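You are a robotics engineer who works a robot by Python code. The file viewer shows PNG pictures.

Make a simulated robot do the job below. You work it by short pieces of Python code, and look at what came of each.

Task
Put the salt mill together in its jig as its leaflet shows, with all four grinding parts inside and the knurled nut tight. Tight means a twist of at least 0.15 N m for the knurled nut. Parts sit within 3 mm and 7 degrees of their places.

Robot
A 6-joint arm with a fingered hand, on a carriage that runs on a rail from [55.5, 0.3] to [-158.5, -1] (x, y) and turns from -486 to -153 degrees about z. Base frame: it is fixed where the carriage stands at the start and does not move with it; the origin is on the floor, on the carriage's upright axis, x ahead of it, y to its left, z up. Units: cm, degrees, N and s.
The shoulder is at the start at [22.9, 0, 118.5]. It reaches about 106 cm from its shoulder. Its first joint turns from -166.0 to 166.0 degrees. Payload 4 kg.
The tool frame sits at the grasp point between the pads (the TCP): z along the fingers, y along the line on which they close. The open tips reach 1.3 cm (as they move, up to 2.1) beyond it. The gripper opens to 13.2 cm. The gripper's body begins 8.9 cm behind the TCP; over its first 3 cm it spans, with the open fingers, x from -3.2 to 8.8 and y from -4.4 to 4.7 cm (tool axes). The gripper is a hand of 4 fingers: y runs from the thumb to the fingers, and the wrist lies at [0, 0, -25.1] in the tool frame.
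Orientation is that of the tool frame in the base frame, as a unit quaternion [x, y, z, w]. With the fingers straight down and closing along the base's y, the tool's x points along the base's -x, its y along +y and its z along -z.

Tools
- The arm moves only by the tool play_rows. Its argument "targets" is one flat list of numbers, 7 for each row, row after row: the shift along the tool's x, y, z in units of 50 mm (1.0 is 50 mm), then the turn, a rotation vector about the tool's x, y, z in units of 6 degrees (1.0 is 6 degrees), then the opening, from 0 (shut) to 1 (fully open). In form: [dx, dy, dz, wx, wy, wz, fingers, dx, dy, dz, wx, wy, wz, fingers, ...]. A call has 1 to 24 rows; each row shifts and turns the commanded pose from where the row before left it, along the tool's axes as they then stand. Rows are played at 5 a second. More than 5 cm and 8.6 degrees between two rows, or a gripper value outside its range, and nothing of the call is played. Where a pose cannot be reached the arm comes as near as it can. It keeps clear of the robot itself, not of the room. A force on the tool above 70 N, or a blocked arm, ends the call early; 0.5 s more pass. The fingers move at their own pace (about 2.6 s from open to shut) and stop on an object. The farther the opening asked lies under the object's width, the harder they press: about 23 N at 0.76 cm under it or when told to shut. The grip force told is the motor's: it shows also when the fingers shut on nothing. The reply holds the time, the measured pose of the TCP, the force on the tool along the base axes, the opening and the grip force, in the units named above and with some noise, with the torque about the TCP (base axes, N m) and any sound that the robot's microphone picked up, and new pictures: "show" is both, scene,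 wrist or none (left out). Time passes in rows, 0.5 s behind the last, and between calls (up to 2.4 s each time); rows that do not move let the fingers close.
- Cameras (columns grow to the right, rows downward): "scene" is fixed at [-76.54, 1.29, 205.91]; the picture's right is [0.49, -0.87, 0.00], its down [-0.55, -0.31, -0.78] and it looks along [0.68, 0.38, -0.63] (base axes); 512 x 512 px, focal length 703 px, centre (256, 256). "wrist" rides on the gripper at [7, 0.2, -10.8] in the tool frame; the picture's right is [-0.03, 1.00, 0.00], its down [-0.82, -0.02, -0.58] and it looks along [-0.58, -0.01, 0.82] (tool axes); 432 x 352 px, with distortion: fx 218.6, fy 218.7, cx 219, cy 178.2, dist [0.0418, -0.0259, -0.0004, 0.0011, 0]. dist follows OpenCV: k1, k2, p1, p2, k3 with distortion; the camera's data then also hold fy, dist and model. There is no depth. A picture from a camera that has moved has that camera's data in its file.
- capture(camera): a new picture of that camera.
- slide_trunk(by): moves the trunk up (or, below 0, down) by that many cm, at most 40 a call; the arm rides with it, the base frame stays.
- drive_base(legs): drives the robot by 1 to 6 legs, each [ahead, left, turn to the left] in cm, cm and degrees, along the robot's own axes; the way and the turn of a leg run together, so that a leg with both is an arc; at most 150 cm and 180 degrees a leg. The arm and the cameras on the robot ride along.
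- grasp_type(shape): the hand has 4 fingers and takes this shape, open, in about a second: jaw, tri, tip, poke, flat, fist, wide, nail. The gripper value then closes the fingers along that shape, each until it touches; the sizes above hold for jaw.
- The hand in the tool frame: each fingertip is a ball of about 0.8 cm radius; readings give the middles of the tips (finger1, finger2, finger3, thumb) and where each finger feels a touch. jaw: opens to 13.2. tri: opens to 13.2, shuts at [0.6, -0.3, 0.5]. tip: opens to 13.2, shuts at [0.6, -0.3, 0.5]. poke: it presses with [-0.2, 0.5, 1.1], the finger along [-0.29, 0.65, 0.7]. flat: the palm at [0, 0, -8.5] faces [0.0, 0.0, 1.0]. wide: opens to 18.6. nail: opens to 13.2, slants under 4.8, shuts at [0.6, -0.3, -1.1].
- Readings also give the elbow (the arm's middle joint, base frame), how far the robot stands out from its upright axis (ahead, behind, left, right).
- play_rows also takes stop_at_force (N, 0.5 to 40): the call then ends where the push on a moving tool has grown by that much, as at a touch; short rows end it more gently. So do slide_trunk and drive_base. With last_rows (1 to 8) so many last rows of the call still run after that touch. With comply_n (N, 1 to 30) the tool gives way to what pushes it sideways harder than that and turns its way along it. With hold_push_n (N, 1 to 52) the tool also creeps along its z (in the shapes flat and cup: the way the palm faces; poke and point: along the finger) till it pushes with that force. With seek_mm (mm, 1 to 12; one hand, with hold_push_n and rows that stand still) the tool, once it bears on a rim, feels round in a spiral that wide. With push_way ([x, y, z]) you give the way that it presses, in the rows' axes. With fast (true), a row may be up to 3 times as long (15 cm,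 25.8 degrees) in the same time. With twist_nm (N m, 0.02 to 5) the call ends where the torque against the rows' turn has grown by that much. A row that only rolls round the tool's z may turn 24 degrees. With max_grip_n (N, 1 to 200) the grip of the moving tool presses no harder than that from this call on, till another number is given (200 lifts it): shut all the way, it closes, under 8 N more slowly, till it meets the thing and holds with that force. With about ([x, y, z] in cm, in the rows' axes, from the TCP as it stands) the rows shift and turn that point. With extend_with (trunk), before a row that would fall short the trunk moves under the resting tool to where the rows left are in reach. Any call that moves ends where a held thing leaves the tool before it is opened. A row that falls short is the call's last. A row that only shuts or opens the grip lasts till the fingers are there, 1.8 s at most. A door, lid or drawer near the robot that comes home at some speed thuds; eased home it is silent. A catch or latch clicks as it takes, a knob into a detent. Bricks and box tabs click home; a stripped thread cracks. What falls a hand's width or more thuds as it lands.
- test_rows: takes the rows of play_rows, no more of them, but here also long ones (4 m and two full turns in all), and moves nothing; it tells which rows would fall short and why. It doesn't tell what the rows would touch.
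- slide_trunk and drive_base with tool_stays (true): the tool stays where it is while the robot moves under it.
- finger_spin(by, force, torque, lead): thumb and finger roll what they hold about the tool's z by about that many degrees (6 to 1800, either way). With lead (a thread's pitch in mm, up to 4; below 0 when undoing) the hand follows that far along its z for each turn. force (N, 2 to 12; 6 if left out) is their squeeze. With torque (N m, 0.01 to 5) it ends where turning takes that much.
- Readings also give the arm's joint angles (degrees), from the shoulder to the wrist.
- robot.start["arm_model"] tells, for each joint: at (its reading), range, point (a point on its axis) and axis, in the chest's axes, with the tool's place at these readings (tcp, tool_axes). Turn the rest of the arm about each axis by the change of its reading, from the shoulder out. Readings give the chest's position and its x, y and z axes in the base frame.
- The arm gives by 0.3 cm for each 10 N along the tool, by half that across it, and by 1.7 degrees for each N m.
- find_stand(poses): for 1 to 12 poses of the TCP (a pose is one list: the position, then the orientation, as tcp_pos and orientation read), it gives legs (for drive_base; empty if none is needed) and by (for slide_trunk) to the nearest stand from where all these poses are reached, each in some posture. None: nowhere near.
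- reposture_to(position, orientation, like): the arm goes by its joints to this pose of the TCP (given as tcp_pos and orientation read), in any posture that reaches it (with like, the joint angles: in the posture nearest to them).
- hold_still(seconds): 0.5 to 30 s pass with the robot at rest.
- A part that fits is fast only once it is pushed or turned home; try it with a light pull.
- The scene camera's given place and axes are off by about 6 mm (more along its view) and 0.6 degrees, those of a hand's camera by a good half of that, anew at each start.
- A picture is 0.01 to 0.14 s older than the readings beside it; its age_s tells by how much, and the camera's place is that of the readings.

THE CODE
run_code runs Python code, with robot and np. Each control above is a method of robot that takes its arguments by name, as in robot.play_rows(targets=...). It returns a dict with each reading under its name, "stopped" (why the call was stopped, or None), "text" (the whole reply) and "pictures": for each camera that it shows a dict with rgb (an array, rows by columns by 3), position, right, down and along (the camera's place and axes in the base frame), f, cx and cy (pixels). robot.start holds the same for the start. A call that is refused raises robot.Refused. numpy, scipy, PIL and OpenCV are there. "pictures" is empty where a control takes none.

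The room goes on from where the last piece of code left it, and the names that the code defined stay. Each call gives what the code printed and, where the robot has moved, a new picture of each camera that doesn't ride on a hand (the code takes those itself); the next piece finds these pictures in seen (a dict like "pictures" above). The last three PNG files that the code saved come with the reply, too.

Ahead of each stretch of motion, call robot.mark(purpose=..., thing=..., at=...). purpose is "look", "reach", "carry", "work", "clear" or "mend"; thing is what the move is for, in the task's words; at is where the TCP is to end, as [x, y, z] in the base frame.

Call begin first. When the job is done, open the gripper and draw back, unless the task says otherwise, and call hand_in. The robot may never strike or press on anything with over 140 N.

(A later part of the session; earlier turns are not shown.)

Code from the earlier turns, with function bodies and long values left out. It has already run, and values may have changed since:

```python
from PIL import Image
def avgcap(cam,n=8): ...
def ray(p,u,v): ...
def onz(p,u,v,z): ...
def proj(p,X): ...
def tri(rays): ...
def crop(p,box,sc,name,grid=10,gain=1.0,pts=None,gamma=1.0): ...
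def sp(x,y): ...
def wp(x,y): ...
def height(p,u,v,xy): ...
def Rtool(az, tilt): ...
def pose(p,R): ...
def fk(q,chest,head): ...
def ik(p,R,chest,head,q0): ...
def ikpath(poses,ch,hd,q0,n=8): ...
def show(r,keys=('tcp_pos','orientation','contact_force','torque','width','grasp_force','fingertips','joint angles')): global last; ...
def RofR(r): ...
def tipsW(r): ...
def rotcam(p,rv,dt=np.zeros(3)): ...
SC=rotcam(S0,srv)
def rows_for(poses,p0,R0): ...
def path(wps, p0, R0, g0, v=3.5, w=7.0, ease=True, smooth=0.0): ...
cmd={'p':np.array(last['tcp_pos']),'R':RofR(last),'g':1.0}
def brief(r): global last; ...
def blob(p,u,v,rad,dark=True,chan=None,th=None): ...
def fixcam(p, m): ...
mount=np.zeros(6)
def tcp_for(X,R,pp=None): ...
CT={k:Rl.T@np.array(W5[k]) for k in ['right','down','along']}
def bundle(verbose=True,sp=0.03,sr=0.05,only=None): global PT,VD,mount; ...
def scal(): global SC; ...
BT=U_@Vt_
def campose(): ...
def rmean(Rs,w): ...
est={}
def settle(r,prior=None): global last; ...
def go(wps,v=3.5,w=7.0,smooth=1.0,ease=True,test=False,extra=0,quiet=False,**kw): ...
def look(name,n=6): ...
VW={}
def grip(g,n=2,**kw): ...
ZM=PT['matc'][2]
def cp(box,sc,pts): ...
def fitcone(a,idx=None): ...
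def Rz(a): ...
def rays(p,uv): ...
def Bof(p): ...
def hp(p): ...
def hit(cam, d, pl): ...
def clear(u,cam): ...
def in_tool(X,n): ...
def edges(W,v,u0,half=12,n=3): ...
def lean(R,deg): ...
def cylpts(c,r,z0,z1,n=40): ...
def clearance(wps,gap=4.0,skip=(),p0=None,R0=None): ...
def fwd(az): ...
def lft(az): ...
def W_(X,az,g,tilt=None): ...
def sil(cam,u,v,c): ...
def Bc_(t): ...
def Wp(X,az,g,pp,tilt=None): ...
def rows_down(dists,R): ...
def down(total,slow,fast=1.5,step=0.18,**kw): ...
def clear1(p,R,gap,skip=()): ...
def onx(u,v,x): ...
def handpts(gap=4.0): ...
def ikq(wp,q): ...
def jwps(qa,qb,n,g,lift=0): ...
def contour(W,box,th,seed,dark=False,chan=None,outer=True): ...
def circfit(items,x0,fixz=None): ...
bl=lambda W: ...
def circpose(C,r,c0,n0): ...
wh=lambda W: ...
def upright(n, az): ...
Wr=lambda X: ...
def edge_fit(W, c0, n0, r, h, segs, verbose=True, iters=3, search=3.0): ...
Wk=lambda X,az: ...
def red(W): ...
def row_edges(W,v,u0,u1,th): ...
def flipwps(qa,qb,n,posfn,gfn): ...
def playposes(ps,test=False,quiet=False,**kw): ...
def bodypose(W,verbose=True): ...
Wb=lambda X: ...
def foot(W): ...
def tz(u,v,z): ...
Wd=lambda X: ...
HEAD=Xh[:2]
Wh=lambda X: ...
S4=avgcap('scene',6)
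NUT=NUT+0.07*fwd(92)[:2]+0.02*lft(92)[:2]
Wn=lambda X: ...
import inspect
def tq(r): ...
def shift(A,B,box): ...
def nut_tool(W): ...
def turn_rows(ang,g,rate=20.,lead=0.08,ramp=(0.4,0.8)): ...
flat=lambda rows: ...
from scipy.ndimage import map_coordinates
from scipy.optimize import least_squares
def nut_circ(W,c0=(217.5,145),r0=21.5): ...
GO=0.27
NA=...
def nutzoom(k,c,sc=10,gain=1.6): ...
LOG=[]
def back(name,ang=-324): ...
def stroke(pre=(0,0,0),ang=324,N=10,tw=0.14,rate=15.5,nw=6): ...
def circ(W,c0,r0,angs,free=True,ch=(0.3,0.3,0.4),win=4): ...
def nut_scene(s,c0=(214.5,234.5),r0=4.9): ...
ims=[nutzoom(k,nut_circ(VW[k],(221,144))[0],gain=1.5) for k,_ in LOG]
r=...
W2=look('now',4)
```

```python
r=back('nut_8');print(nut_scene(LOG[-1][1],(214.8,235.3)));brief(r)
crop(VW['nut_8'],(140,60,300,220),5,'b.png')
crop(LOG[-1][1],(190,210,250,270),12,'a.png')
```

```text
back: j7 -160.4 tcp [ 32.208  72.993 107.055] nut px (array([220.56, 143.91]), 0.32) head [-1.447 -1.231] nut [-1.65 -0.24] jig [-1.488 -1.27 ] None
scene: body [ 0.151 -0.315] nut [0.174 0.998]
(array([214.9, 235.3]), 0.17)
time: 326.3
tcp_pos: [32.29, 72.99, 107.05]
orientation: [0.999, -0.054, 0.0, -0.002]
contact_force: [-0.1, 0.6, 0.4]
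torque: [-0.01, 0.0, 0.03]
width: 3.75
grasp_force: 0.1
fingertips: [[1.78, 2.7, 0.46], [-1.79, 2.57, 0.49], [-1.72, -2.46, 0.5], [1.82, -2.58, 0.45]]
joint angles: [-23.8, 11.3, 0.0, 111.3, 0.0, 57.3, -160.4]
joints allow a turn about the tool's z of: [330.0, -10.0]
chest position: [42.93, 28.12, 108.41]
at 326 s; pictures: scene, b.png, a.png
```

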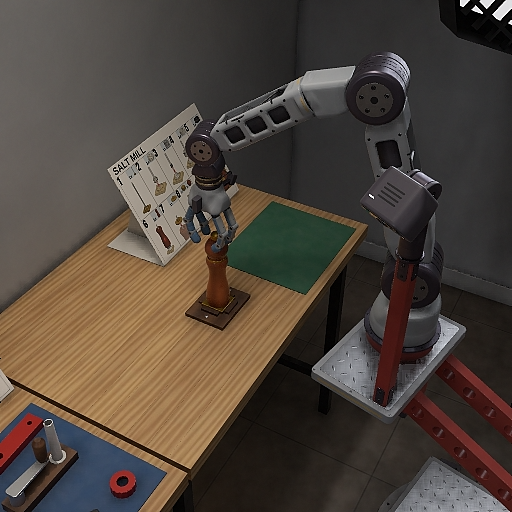

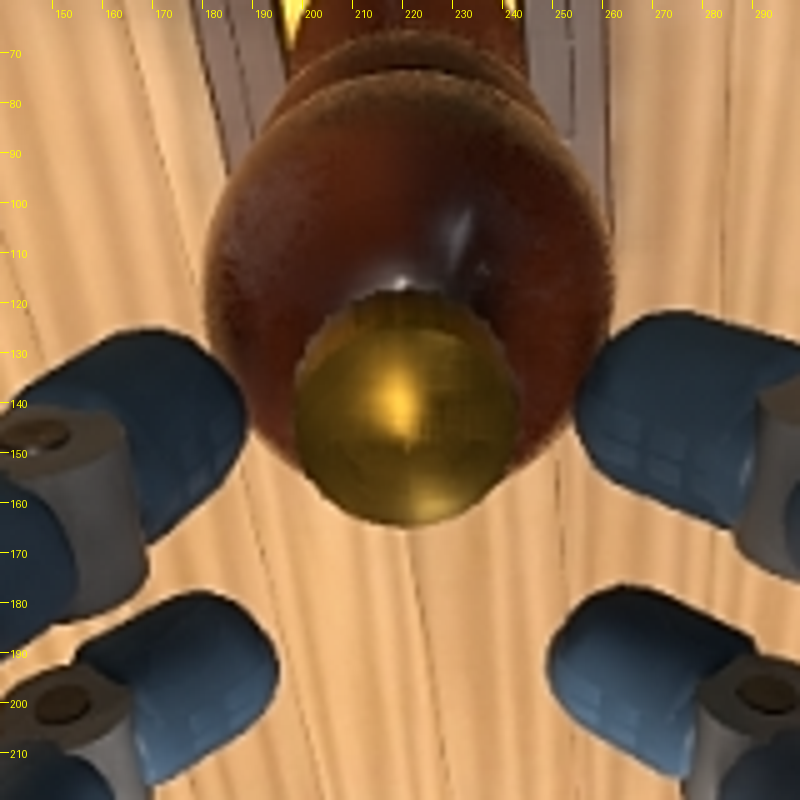

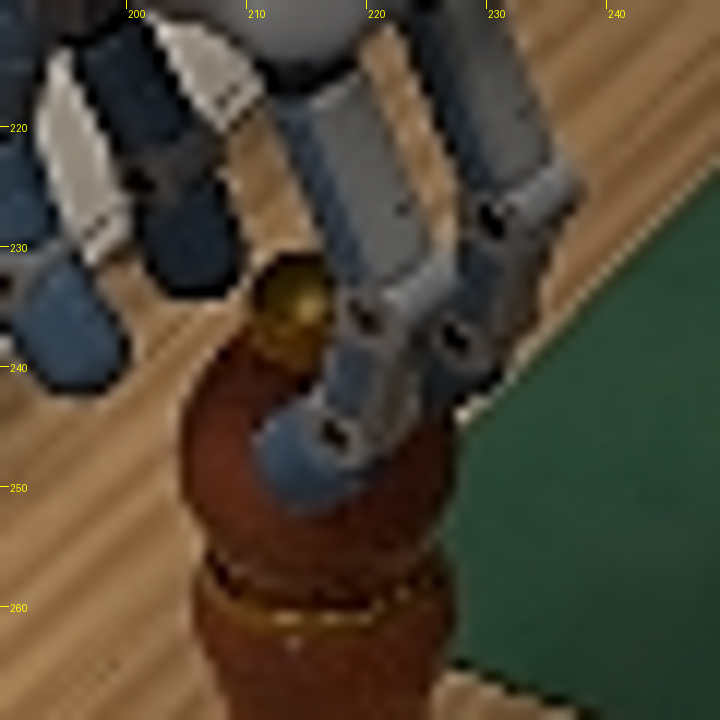

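```python
r=robot.play_rows(targets=flat([[0,0,0,0,0,0,0.0]]*7),max_grip_n=200);cmd['g']=0.0
print('grip',r['grasp_force'],r['touch'],r['torque'],tq(r),r['tcp_pos'],r['time'])
if r['touch'][0] is not None and r['touch'][3] is not None:
    rows=turn_rows(140,0.0,6.2,lead=0.14,ramp=(0.6,))
    print(len(rows))
    r=robot.play_rows(targets=flat(rows),about=[float(x) for x in NA],twist_nm=0.17)
    settle(r);brief(r);print(tq(r),r['stopped'])
W2=look('nut_9',4)
crop(W2,(140,20,300,220),5,'b.png')
S9=avgcap('scene',6)
crop(S9,(180,190,270,330),7,'a.png')
```

```text
grip 22.9 [[1.81, 1.27, 0.38], None, None, [1.92, -1.3, 0.47]] [0.02, 0.02, 0.05] (array([-0.05, -0.01, -0.12]), np.float64(0.051)) [32.29, 72.98, 107.0] 329.0
24
time: 333.7
tcp_pos: [34.07, 74.68, 107.15]
orientation: [-0.706, 0.708, 0.003, 0.002]
contact_force: [-0.8, -0.9, -0.2]
torque: [0.0, -0.02, 0.13]
width: 1.43
grasp_force: 22.9
fingertips: [[1.84, 1.74, 0.44], [-1.8, 0.57, 0.45], [-1.81, -0.26, 0.4], [1.84, -1.8, 0.34]]
touch: [[1.72, 1.27, 0.36], -, -, [1.84, -1.22, 0.45]]
joint angles: [-21.2, 12.6, 0.0, 109.6, 0.0, 57.4, -79.1]
joints allow a turn about the tool's z of: [250.0, -90.0]
chest position: [42.92, 28.12, 108.41]
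stopped in row 15: the torque grew by the amount asked; the commanded pose is now the measured one
(array([0.9 , 0.8 , 0.19]), np.float64(0.144)) stopped in row 15: the torque grew by the amount asked; the commanded pose is now the measured one
at 334 s; pictures: scene, b.png, a.png
```

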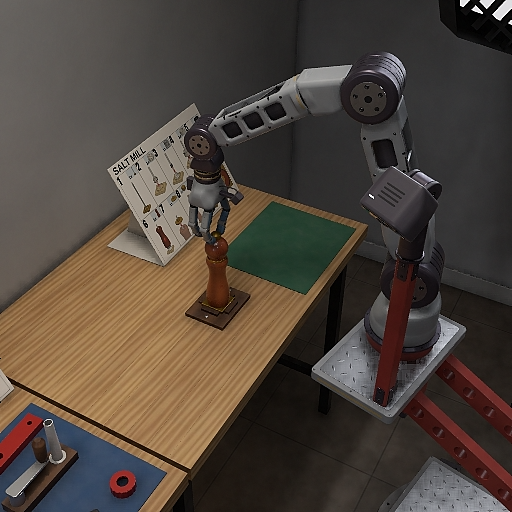

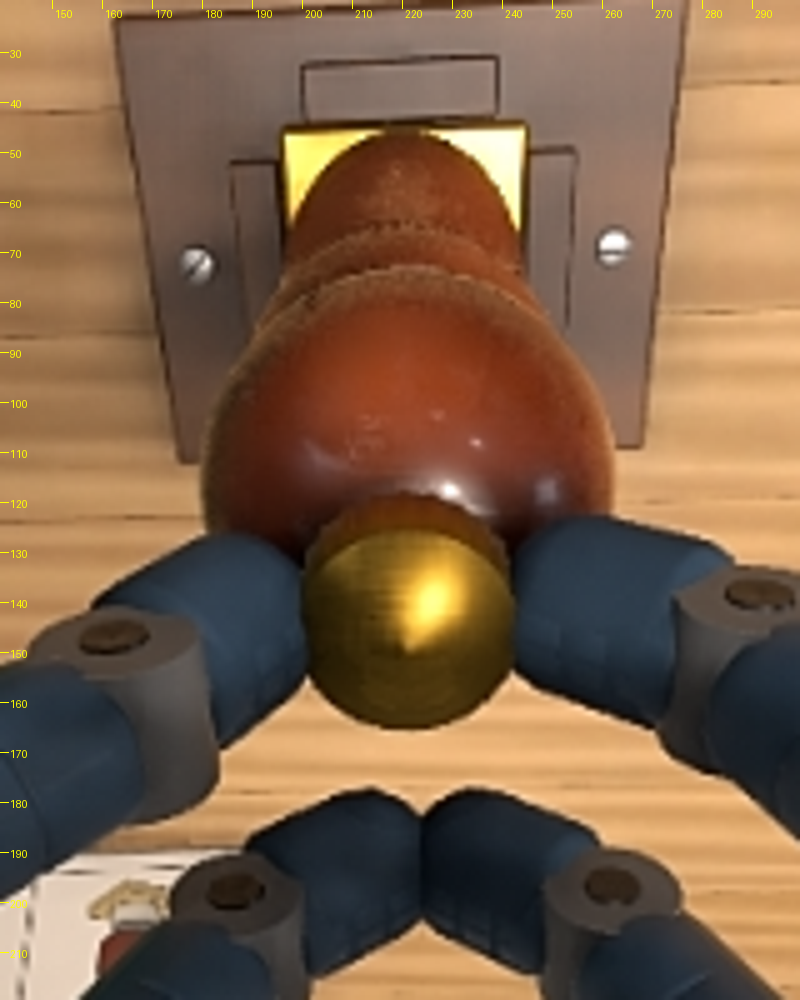

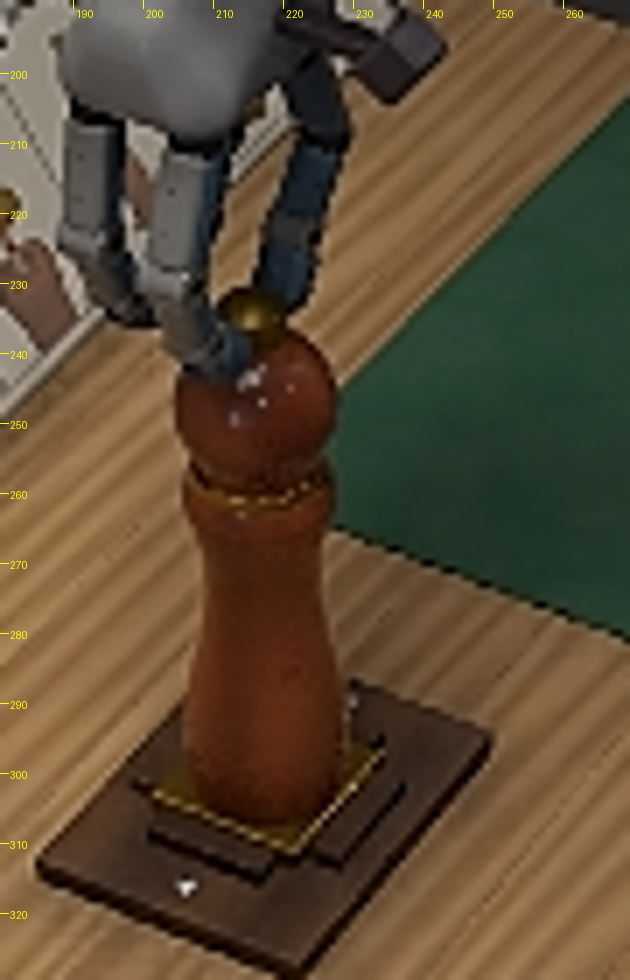

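```python
def read_tq(n=4):
    out=[]
    for i in range(n):
        q=robot.hold_still(seconds=0.5);out.append((q['torque'][2],tq(q)[1]))
    out=np.array(out);print('torque z (tcp, nut axis)',out.T,out.mean(0),q.get('mean force'));return q
rows=turn_rows(42,0.0,4.,lead=0.2,ramp=(0.6,))
r=robot.play_rows(targets=flat(rows),about=[float(x) for x in NA],twist_nm=0.13)
brief(r);print(tq(r),r['stopped'])
r=read_tq(3);settle(r)
W2=look('nut_10',6)
ims=[nutzoom(k,nut_circ(VW[k],(221,144))[0],gain=1.5) for k in ('nut_9','nut_10')]
Image.fromarray(np.hstack(ims)).save('b.png')
crop(W2,(140,20,300,220),5,'a.png')
```

```text
time: 338.1
tcp_pos: [35.28, 74.23, 107.24]
orientation: [-0.435, 0.901, 0.002, 0.002]
contact_force: [1.8, 0.1, 2.8]
torque: [-0.04, -0.03, 0.05]
width: 0.02
grasp_force: 0.1
fingertips: [[1.82, 0.92, 0.56], [-1.77, 0.64, 0.66], [-1.9, -0.56, 0.72], [1.86, -0.99, 0.44]]
touch: [-, -, -, [2.4, -1.18, 1.14]]
joint angles: [-19.9, 11.8, 0.0, 110.4, 0.0, 57.5, -42.1]
joints allow a turn about the tool's z of: [210.0, -130.0]
chest position: [42.93, 28.11, 108.42]
stopped in row 12: the held thing left the tool; the commanded pose is now the measured one
(array([-1.21, -1.34, -2.8 ]), np.float64(0.026)) stopped in row 12: the held thing left the tool; the commanded pose is now the measured one
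torque z (tcp, nut axis) [[ 0.02   0.    -0.01 ]
 [ 0.008 -0.011 -0.019]] [ 0.003 -0.007] [1.05, 0.81, 0.95]
at 340 s; pictures: scene, b.png, a.png
```

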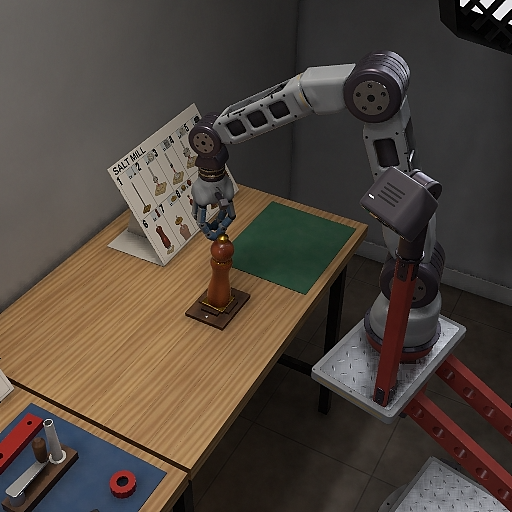

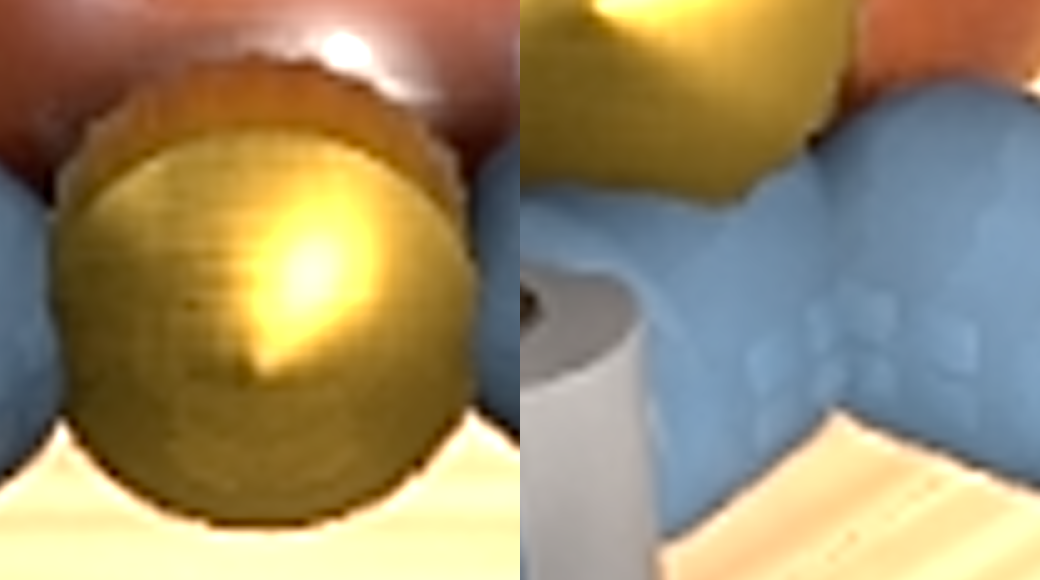

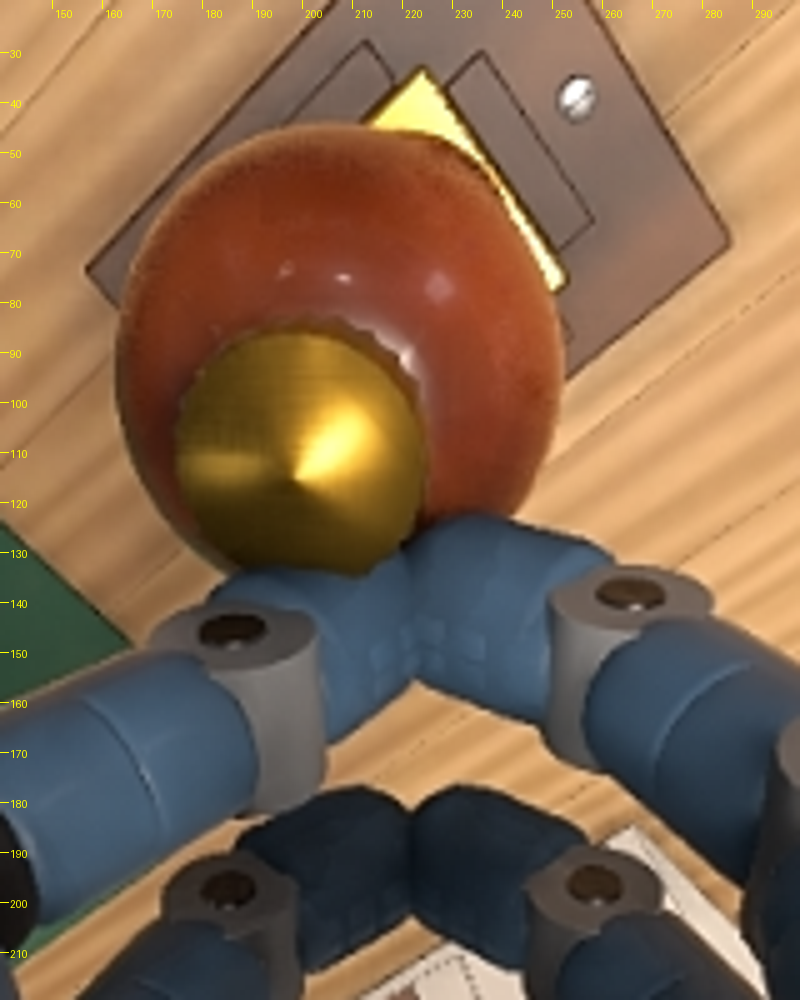

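```python
S10=avgcap('scene',8)
ims=[crop(s,(180,205,260,330),8,None,grid=10,gain=1.4,gamma=0.8) for s in (S9,S10)]
Image.fromarray(np.hstack([np.array(i) for i in ims])).save('a.png')
Image.fromarray(np.clip(W2['rgb'],0,255).astype(np.uint8)).resize((1296,1056),Image.BICUBIC).save('b.png')
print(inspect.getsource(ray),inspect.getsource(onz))
for z in (107.0,107.3,107.6):
    X=onz(W2,198.6,115.5,z) if onz.__code__.co_argcount==4 else onz(W2,(198.6,115.5),z)
    print(z,X,est['R'].T@(X-est['p']),proj(SC,X))
print(est)
```

```text
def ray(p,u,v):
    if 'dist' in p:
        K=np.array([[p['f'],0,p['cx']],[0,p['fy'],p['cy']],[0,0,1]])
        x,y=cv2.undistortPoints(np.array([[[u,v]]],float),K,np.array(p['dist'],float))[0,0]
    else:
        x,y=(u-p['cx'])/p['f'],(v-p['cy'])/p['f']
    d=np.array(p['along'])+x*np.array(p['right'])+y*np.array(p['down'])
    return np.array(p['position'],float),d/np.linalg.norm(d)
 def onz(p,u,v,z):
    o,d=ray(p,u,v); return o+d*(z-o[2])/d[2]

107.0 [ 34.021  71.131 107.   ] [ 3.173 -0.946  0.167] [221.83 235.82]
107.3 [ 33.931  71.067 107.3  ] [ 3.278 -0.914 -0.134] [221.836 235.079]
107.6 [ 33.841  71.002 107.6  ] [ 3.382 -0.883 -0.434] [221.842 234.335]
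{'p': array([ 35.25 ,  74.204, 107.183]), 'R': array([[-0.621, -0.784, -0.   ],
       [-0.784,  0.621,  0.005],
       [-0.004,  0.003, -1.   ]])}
at 340 s; pictures: a.png, b.png
```

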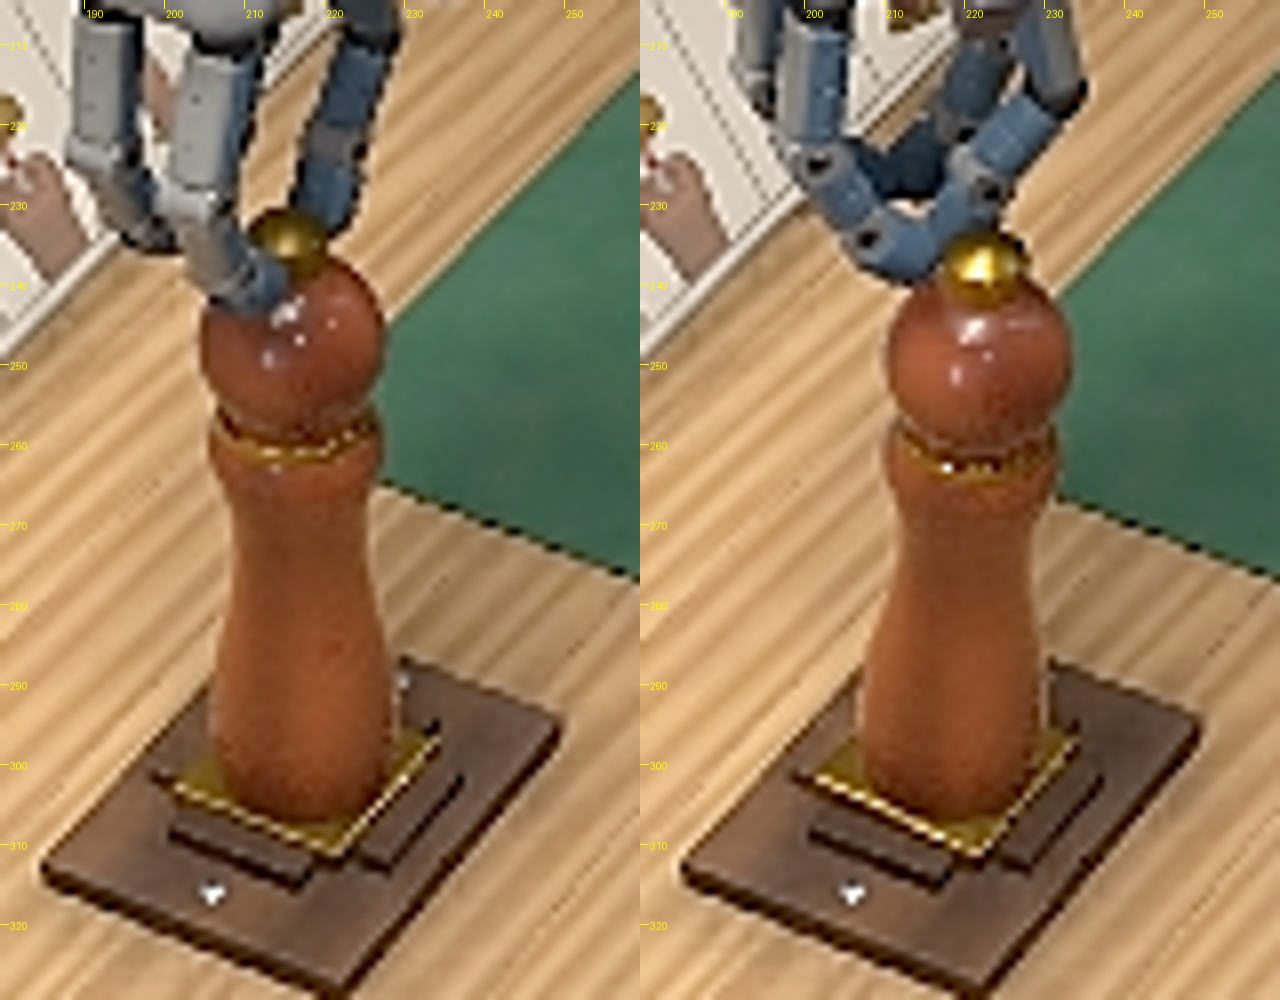

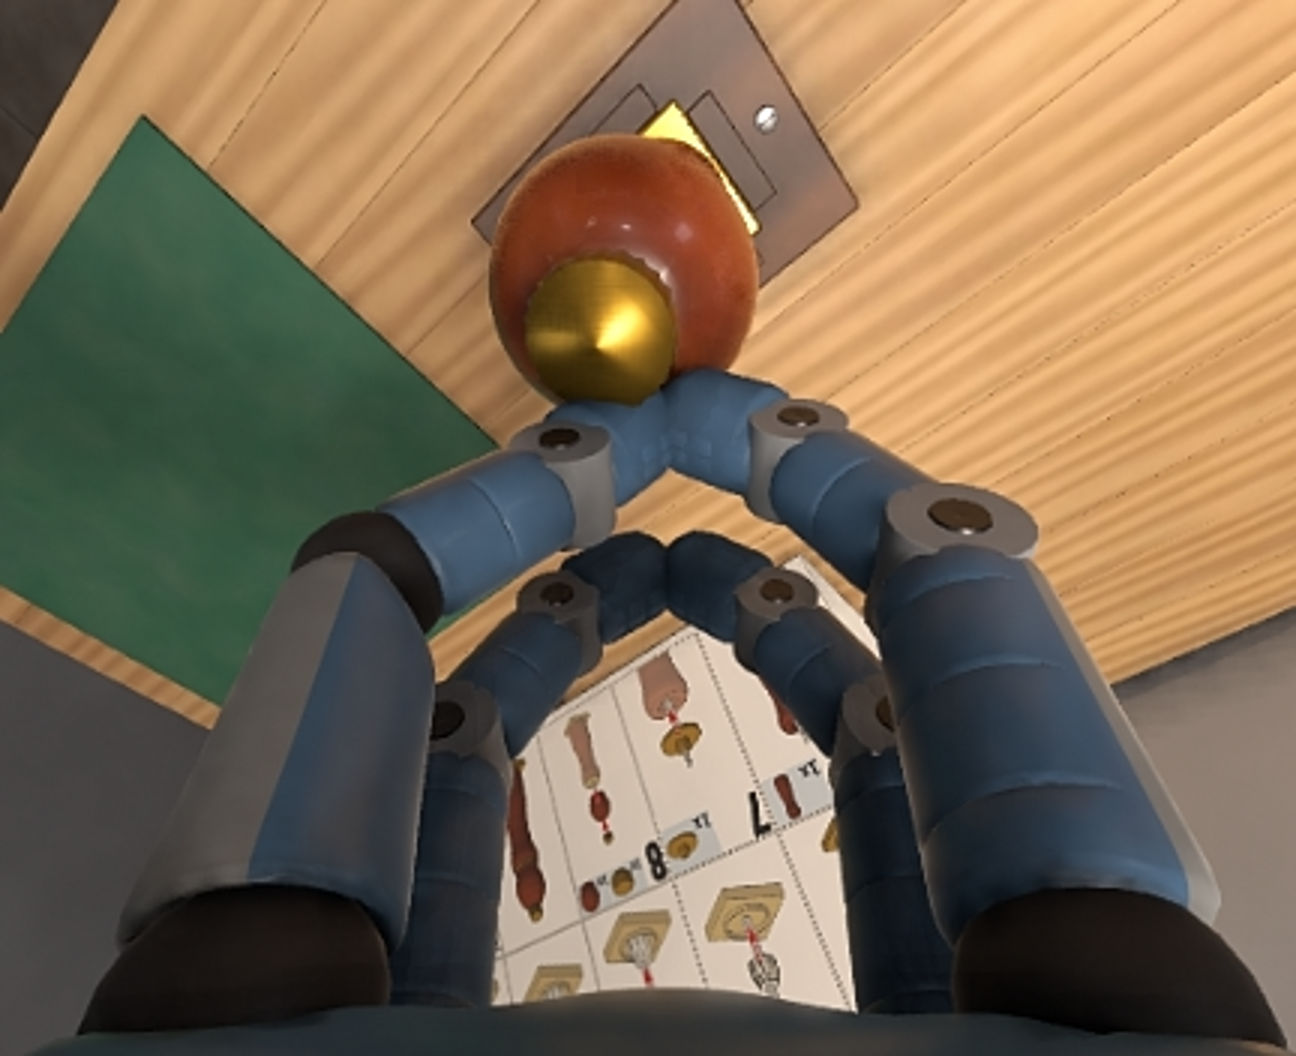

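```python
R=est['R']
d1=R.T@np.array([0.08,1.9,0.0]);d2=np.array([-0.6,0,0])
robot.mark(purpose='mend',thing='salt mill',at=[float(x) for x in est['p']+R@(d1+d2)])
w=np.array([0.5,0.9,1.1,1.2,1.2,1.1,1,0.9,0.8,0.7,0.6,0.6]);w/=w.sum()
rows=[[*(d1*k/5),0,0,0,0.0] for k in w]+[[*(d2*k/5),0,0,0,0.0] for k in (0.3,0.4,0.3)]
r=robot.play_rows(targets=flat(rows))
settle(r);brief(r)
W2=look('nut_11',6);S11=avgcap('scene',8)
print('lean',shift(S9,S11,(203,268,230,285)),shift(S9,S11,(198,295,238,315)))
ims=[crop(s,(180,205,260,330),8,None,grid=10,gain=1.4,gamma=0.8) for s in (S9,S11)]
Image.fromarray(np.hstack([np.array(i) for i in ims])).save('a.png')
crop(W2,(140,0,300,200),5,'b.png')
```

```text
time: 342.9
tcp_pos: [35.69, 76.65, 107.25]
orientation: [-0.434, 0.901, 0.002, 0.001]
contact_force: [0.0, 1.1, 0.8]
torque: [0.04, 0.0, 0.0]
width: 0.0
grasp_force: 23.1
fingertips: [[1.84, 0.55, 0.48], [-1.77, 0.55, 0.52], [-1.8, -0.51, 0.51], [1.84, -0.44, 0.46]]
joint angles: [-18.9, 14.6, 0.0, 106.7, 0.0, 58.4, -43.0]
joints allow a turn about the tool's z of: [210.0, -130.0]
chest position: [42.93, 28.13, 108.41]
lean (array([-0.168,  0.057], dtype=float32), 0.995862327429682) (array([-0.136,  0.065], dtype=float32), 0.9528967380008929)
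at 343 s; pictures: scene, a.png, b.png
```

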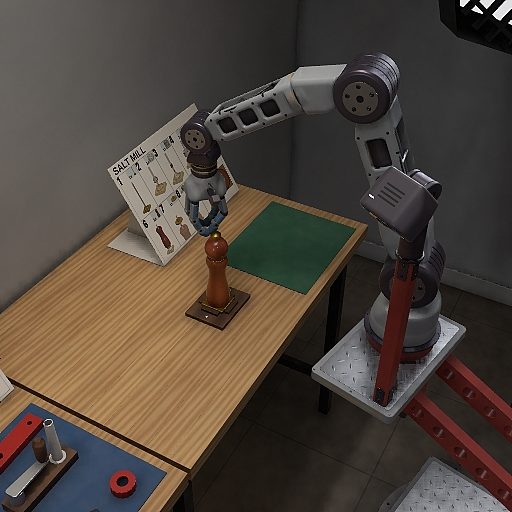

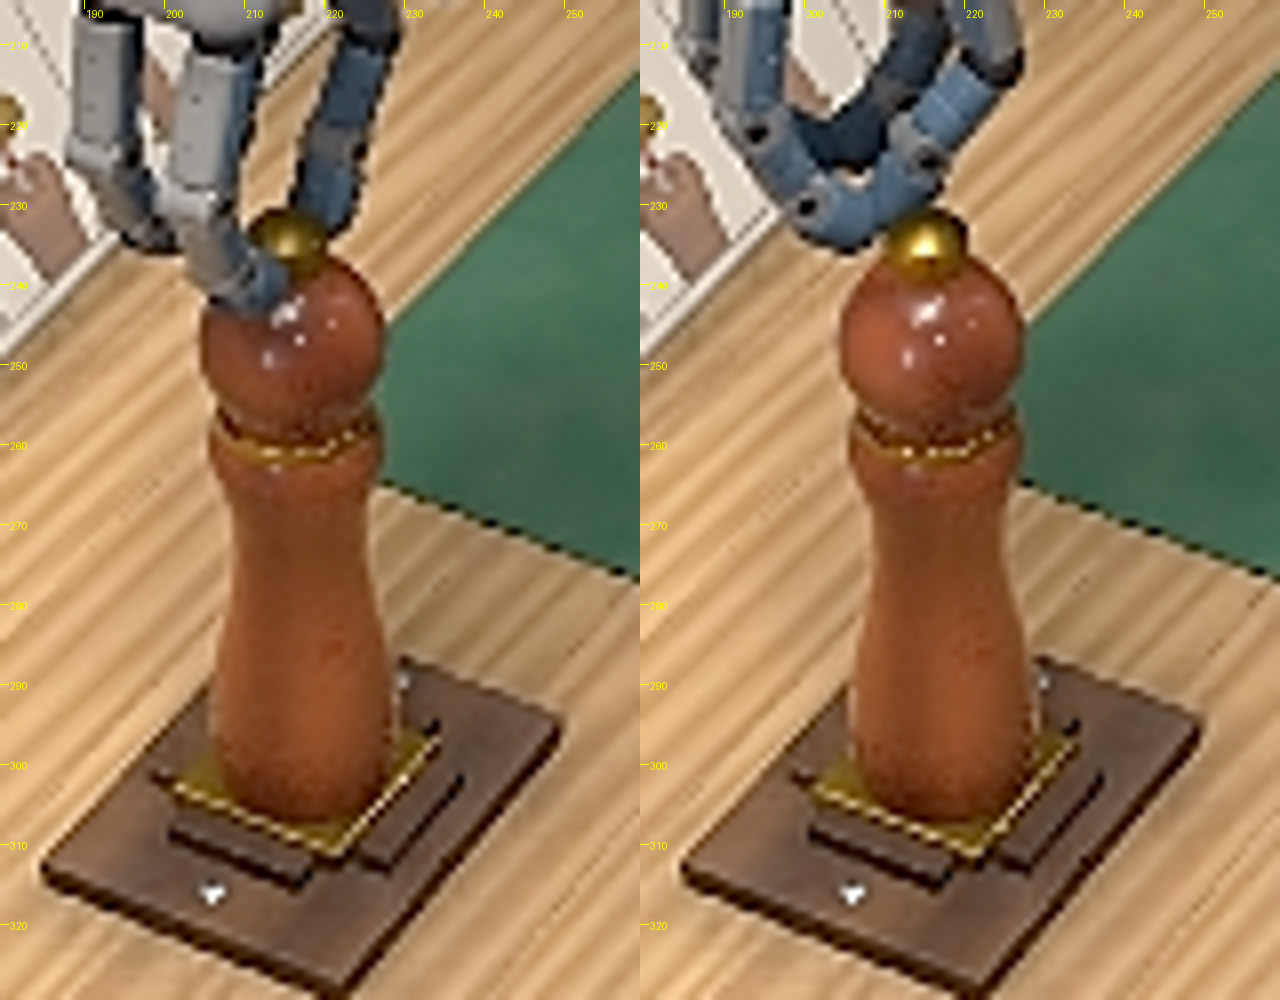

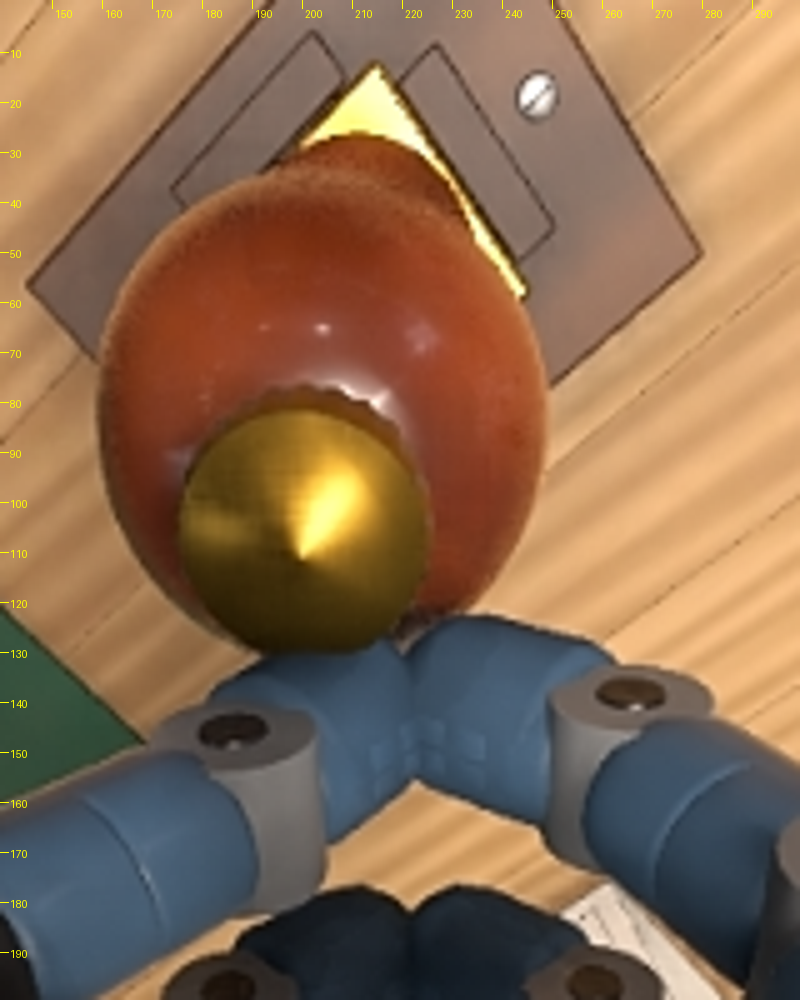

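```python
print(est)
for k,ap in (('nut_11',(200,111)),('nut_10',(198.6,115.5)),('nut_9',(220.3,149.3)),('nut_8',(220.8,149)),('nut_4',(222.8,149.8))):
    Wk=VW[k]
    for z in (106.7,107.4):
        X=onz(Wk,*ap,z);print(k,z,X,Wk['R'].T@(X-Wk['tcp']))
print(CT,BT)
Wk=VW['nut_11']
th=np.radians(np.arange(0,360,10))
def ring(c,r,z): return np.stack([c[0]+r*np.cos(th),c[1]+r*np.sin(th),np.full_like(th,z)],1)
ax=(33.98,72.85)
pts=np.vstack([proj(Wk,ring(ax,1.2,106.7)),proj(Wk,ring(ax,2.75,103.0)),proj(Wk,[[*ax,107.4]])[None]])
crop(Wk,(140,0,300,200),5,'b.png',pts=pts)
crop(S11,(198,224,234,270),20,'a.png',grid=5,gain=1.4,gamma=0.8,pts=np.vstack([proj(SC,ring(ax,1.2,106.7)),proj(SC,ring(ax,1.2,105.55))]))
```

```text
{'p': array([ 35.645,  76.615, 107.186]), 'R': array([[-0.623, -0.783, -0.   ],
       [-0.783,  0.623,  0.004],
       [-0.003,  0.003, -1.   ]])}
nut_11 106.7 [ 34.285  73.483 106.7  ] [ 3.299 -0.887  0.475]
nut_11 107.4 [ 34.089  73.343 107.4  ] [ 3.529 -0.819 -0.226]
nut_10 106.7 [ 34.11   71.195 106.7  ] [ 3.068 -0.977  0.467]
nut_10 107.4 [ 33.901  71.045 107.4  ] [ 3.312 -0.904 -0.234]
nut_9 106.7 [ 33.945  73.599 106.7  ] [1.097 0.117 0.402]
nut_9 107.4 [ 33.939  73.225 107.4  ] [ 1.467  0.122 -0.3  ]
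nut_8 106.7 [ 33.326  72.726 106.7  ] [1.14  0.146 0.356]
nut_8 107.4 [ 33.691  72.681 107.4  ] [ 1.508  0.149 -0.344]
nut_4 106.7 [ 33.133  72.901 106.7  ] [0.849 0.262 0.803]
nut_4 107.4 [ 33.502  72.865 107.4  ] [1.22  0.258 0.103]
{'right': array([-0.025,  1.   ,  0.001]), 'down': array([-0.816, -0.02 , -0.578]), 'along': array([-0.578, -0.015,  0.816]), 'position': array([  7. ,   0.2, -10.8]), 'f': 218.6, 'fy': 218.7, 'cx': 219.0, 'cy': 178.2, 'dist': array([ 0.042, -0.026, -0.   ,  0.001,  0.   ])} [[-0.025 -0.816 -0.578]
 [ 1.    -0.02  -0.015]
 [ 0.001 -0.578  0.816]]
at 343 s; pictures: b.png, a.png
```

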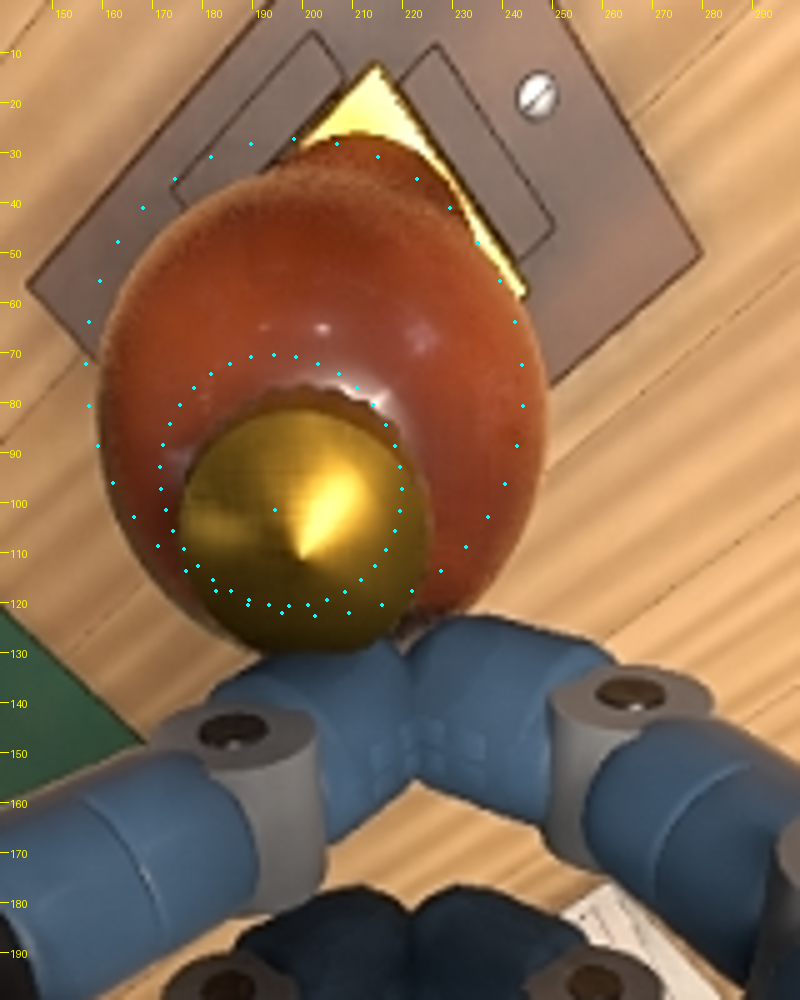

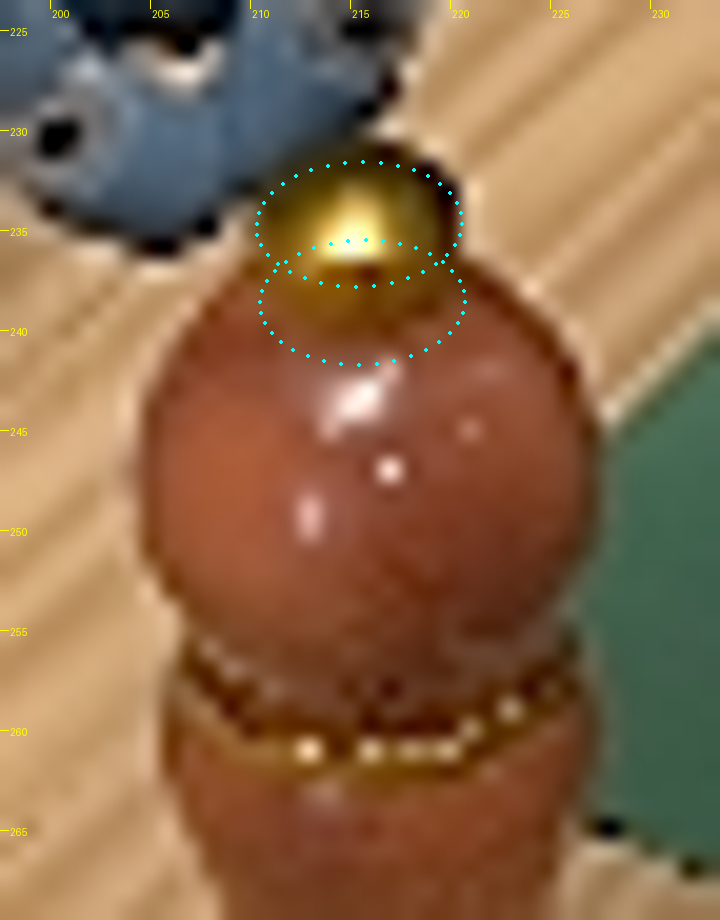

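```python
print(mount,NUT,HEAD,ZM)
tiles=[]
for k in ('nut_11','nut_9','nut_8'):
    Ck=fixcam(VW[k],mount)
    pts=np.vstack([proj(Ck,ring(ax,1.2,106.7)),proj(Ck,ring(ax,1.2,105.55))[::2],proj(Ck,[[*ax,107.4]])[None]])
    c=proj(Ck,[*ax,106.7]).astype(int)
    tiles.append(np.array(crop(VW[k],(c[0]-35,c[1]-35,c[0]+35,c[1]+35),7,None,pts=pts,gain=1.3,gamma=0.85)))
Image.fromarray(np.hstack(tiles)).save('a.png')
tiles=[]
nx=np.array(NUT[:2]) if not isinstance(NUT,dict) else None
for k in ('W70','W71','W72','W73','W74','W75'):
    if k in VW:
        Ck=fixcam(VW[k],mount);c=proj(Ck,[*nx,ZM+0.9]);print(k,VW[k]['tcp'],c)
        if 25<c[0]<407 and 25<c[1]<327:
            c=c.astype(int);tiles.append(np.array(crop(VW[k],(c[0]-25,c[1]-25,c[0]+25,c[1]+25),8,None,gain=1.4,gamma=0.85)))
if tiles: Image.fromarray(np.hstack(tiles)).save('b.png')
c=proj(SC,[*nx,ZM+0.9]).astype(int)
crop(S4,(c[0]-12,c[1]-12,c[0]+12,c[1]+12),24,'c.png',grid=5,gain=1.5,gamma=0.8,pts=np.vstack([proj(SC,ring(nx,1.2,ZM)),proj(SC,ring(nx,1.2,ZM+1.15))]))
```

```text
[ 0.007 -0.002 -0.004 -0.135 -0.202 -0.131] [65.933 88.88 ] [11.078 62.314] 84.18326285695663
W70 [11.077 62.326 88.925] [874.044 154.608]
W71 [ 32.156  76.312 110.671] [ 17.931 127.806]
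W72 [ 33.989  72.764 105.821] [ 15.772 160.807]
W73 [ 33.978  72.774 103.541] [  5.251 168.14 ]
W74 [65.861 90.633 89.104] [220.729 121.321]
W75 [65.822 90.746 85.429] [220.172 143.036]
at 343 s; pictures: a.png, b.png, c.png
```

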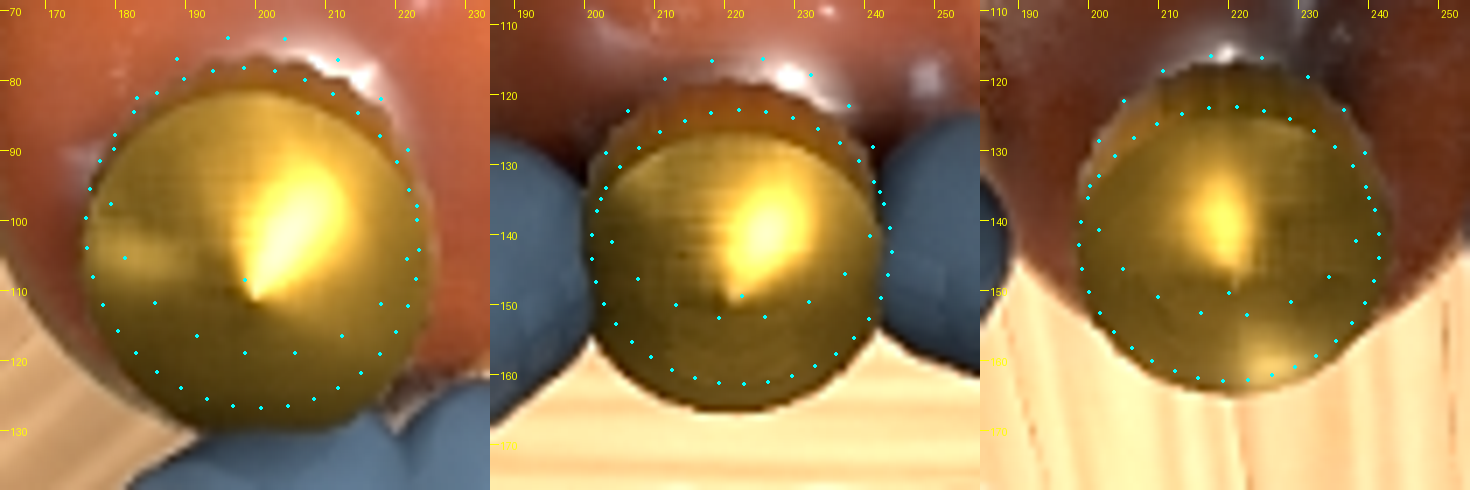

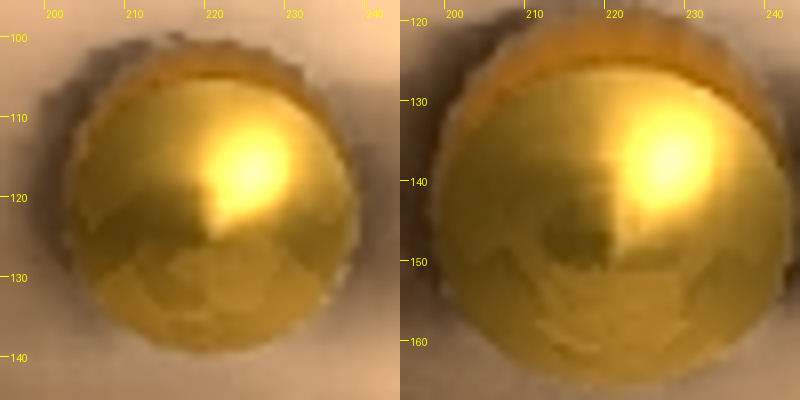

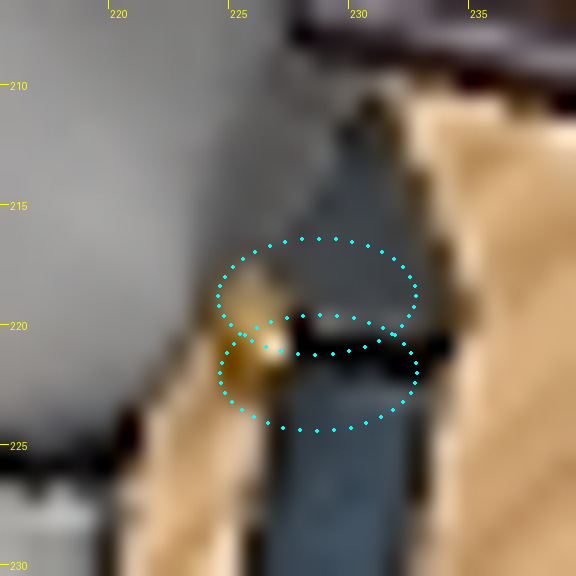

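```python
R=est['R']
robot.mark(purpose='mend',thing='knurled nut',at=[float(x) for x in est['p']+R@np.array([2.11,-0.97,0.33])])
steps=[(0,-0.1,0),(0,-0.25,0),(0,-0.3,0),(0.05,-0.22,0.03),(0.3,-0.1,0.08),(0.55,0,0.1),(0.6,0,0.08),(0.41,0,0.04),(0.2,0,0)]
rows=[[s[0]/5,s[1]/5,s[2]/5,0,0,0,GO] for s in steps]
r=robot.play_rows(targets=flat(rows));cmd['g']=GO
settle(r);brief(r)
W2=look('nut_12',8);C=fixcam(W2,mount)
def domefit(W,c0=None):
    # centre of the dome's edge in the tool frame, with the edge at its known height
    C=fixcam(W,mount);c,_=nut_circ(W,c0 or (221,146))
    return c
print(est['p'],est['R'].T@(np.array([*ax,106.4])-est['p']),domefit(W2))
pts=np.vstack([proj(C,ring(ax,1.2,106.95)),proj(C,[est['p']+est['R']@np.array(f) for f in r['fingertips']])])
crop(W2,(160,100,285,215),8,'b.png',pts=pts,gain=1.3,gamma=0.85)
```

```text
time: 345.6
tcp_pos: [35.14, 74.26, 106.92]
orientation: [-0.434, 0.901, 0.002, 0.002]
contact_force: [0.6, 0.4, 0.5]
torque: [0.01, 0.02, 0.01]
width: 3.62
grasp_force: 0.0
fingertips: [[1.79, 2.56, 0.6], [-1.79, 2.62, 0.52], [-1.78, -2.61, 0.52], [1.84, -2.66, 0.53]]
joint angles: [-20.0, 12.3, 0.0, 110.6, -0.1, 56.8, -41.9]
joints allow a turn about the tool's z of: [210.0, -130.0]
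chest position: [42.93, 28.11, 108.41]
[ 35.11   74.318 106.802] [ 1.854 -0.03   0.394] [220.38 146.74]
at 346 s; pictures: scene, b.png
```

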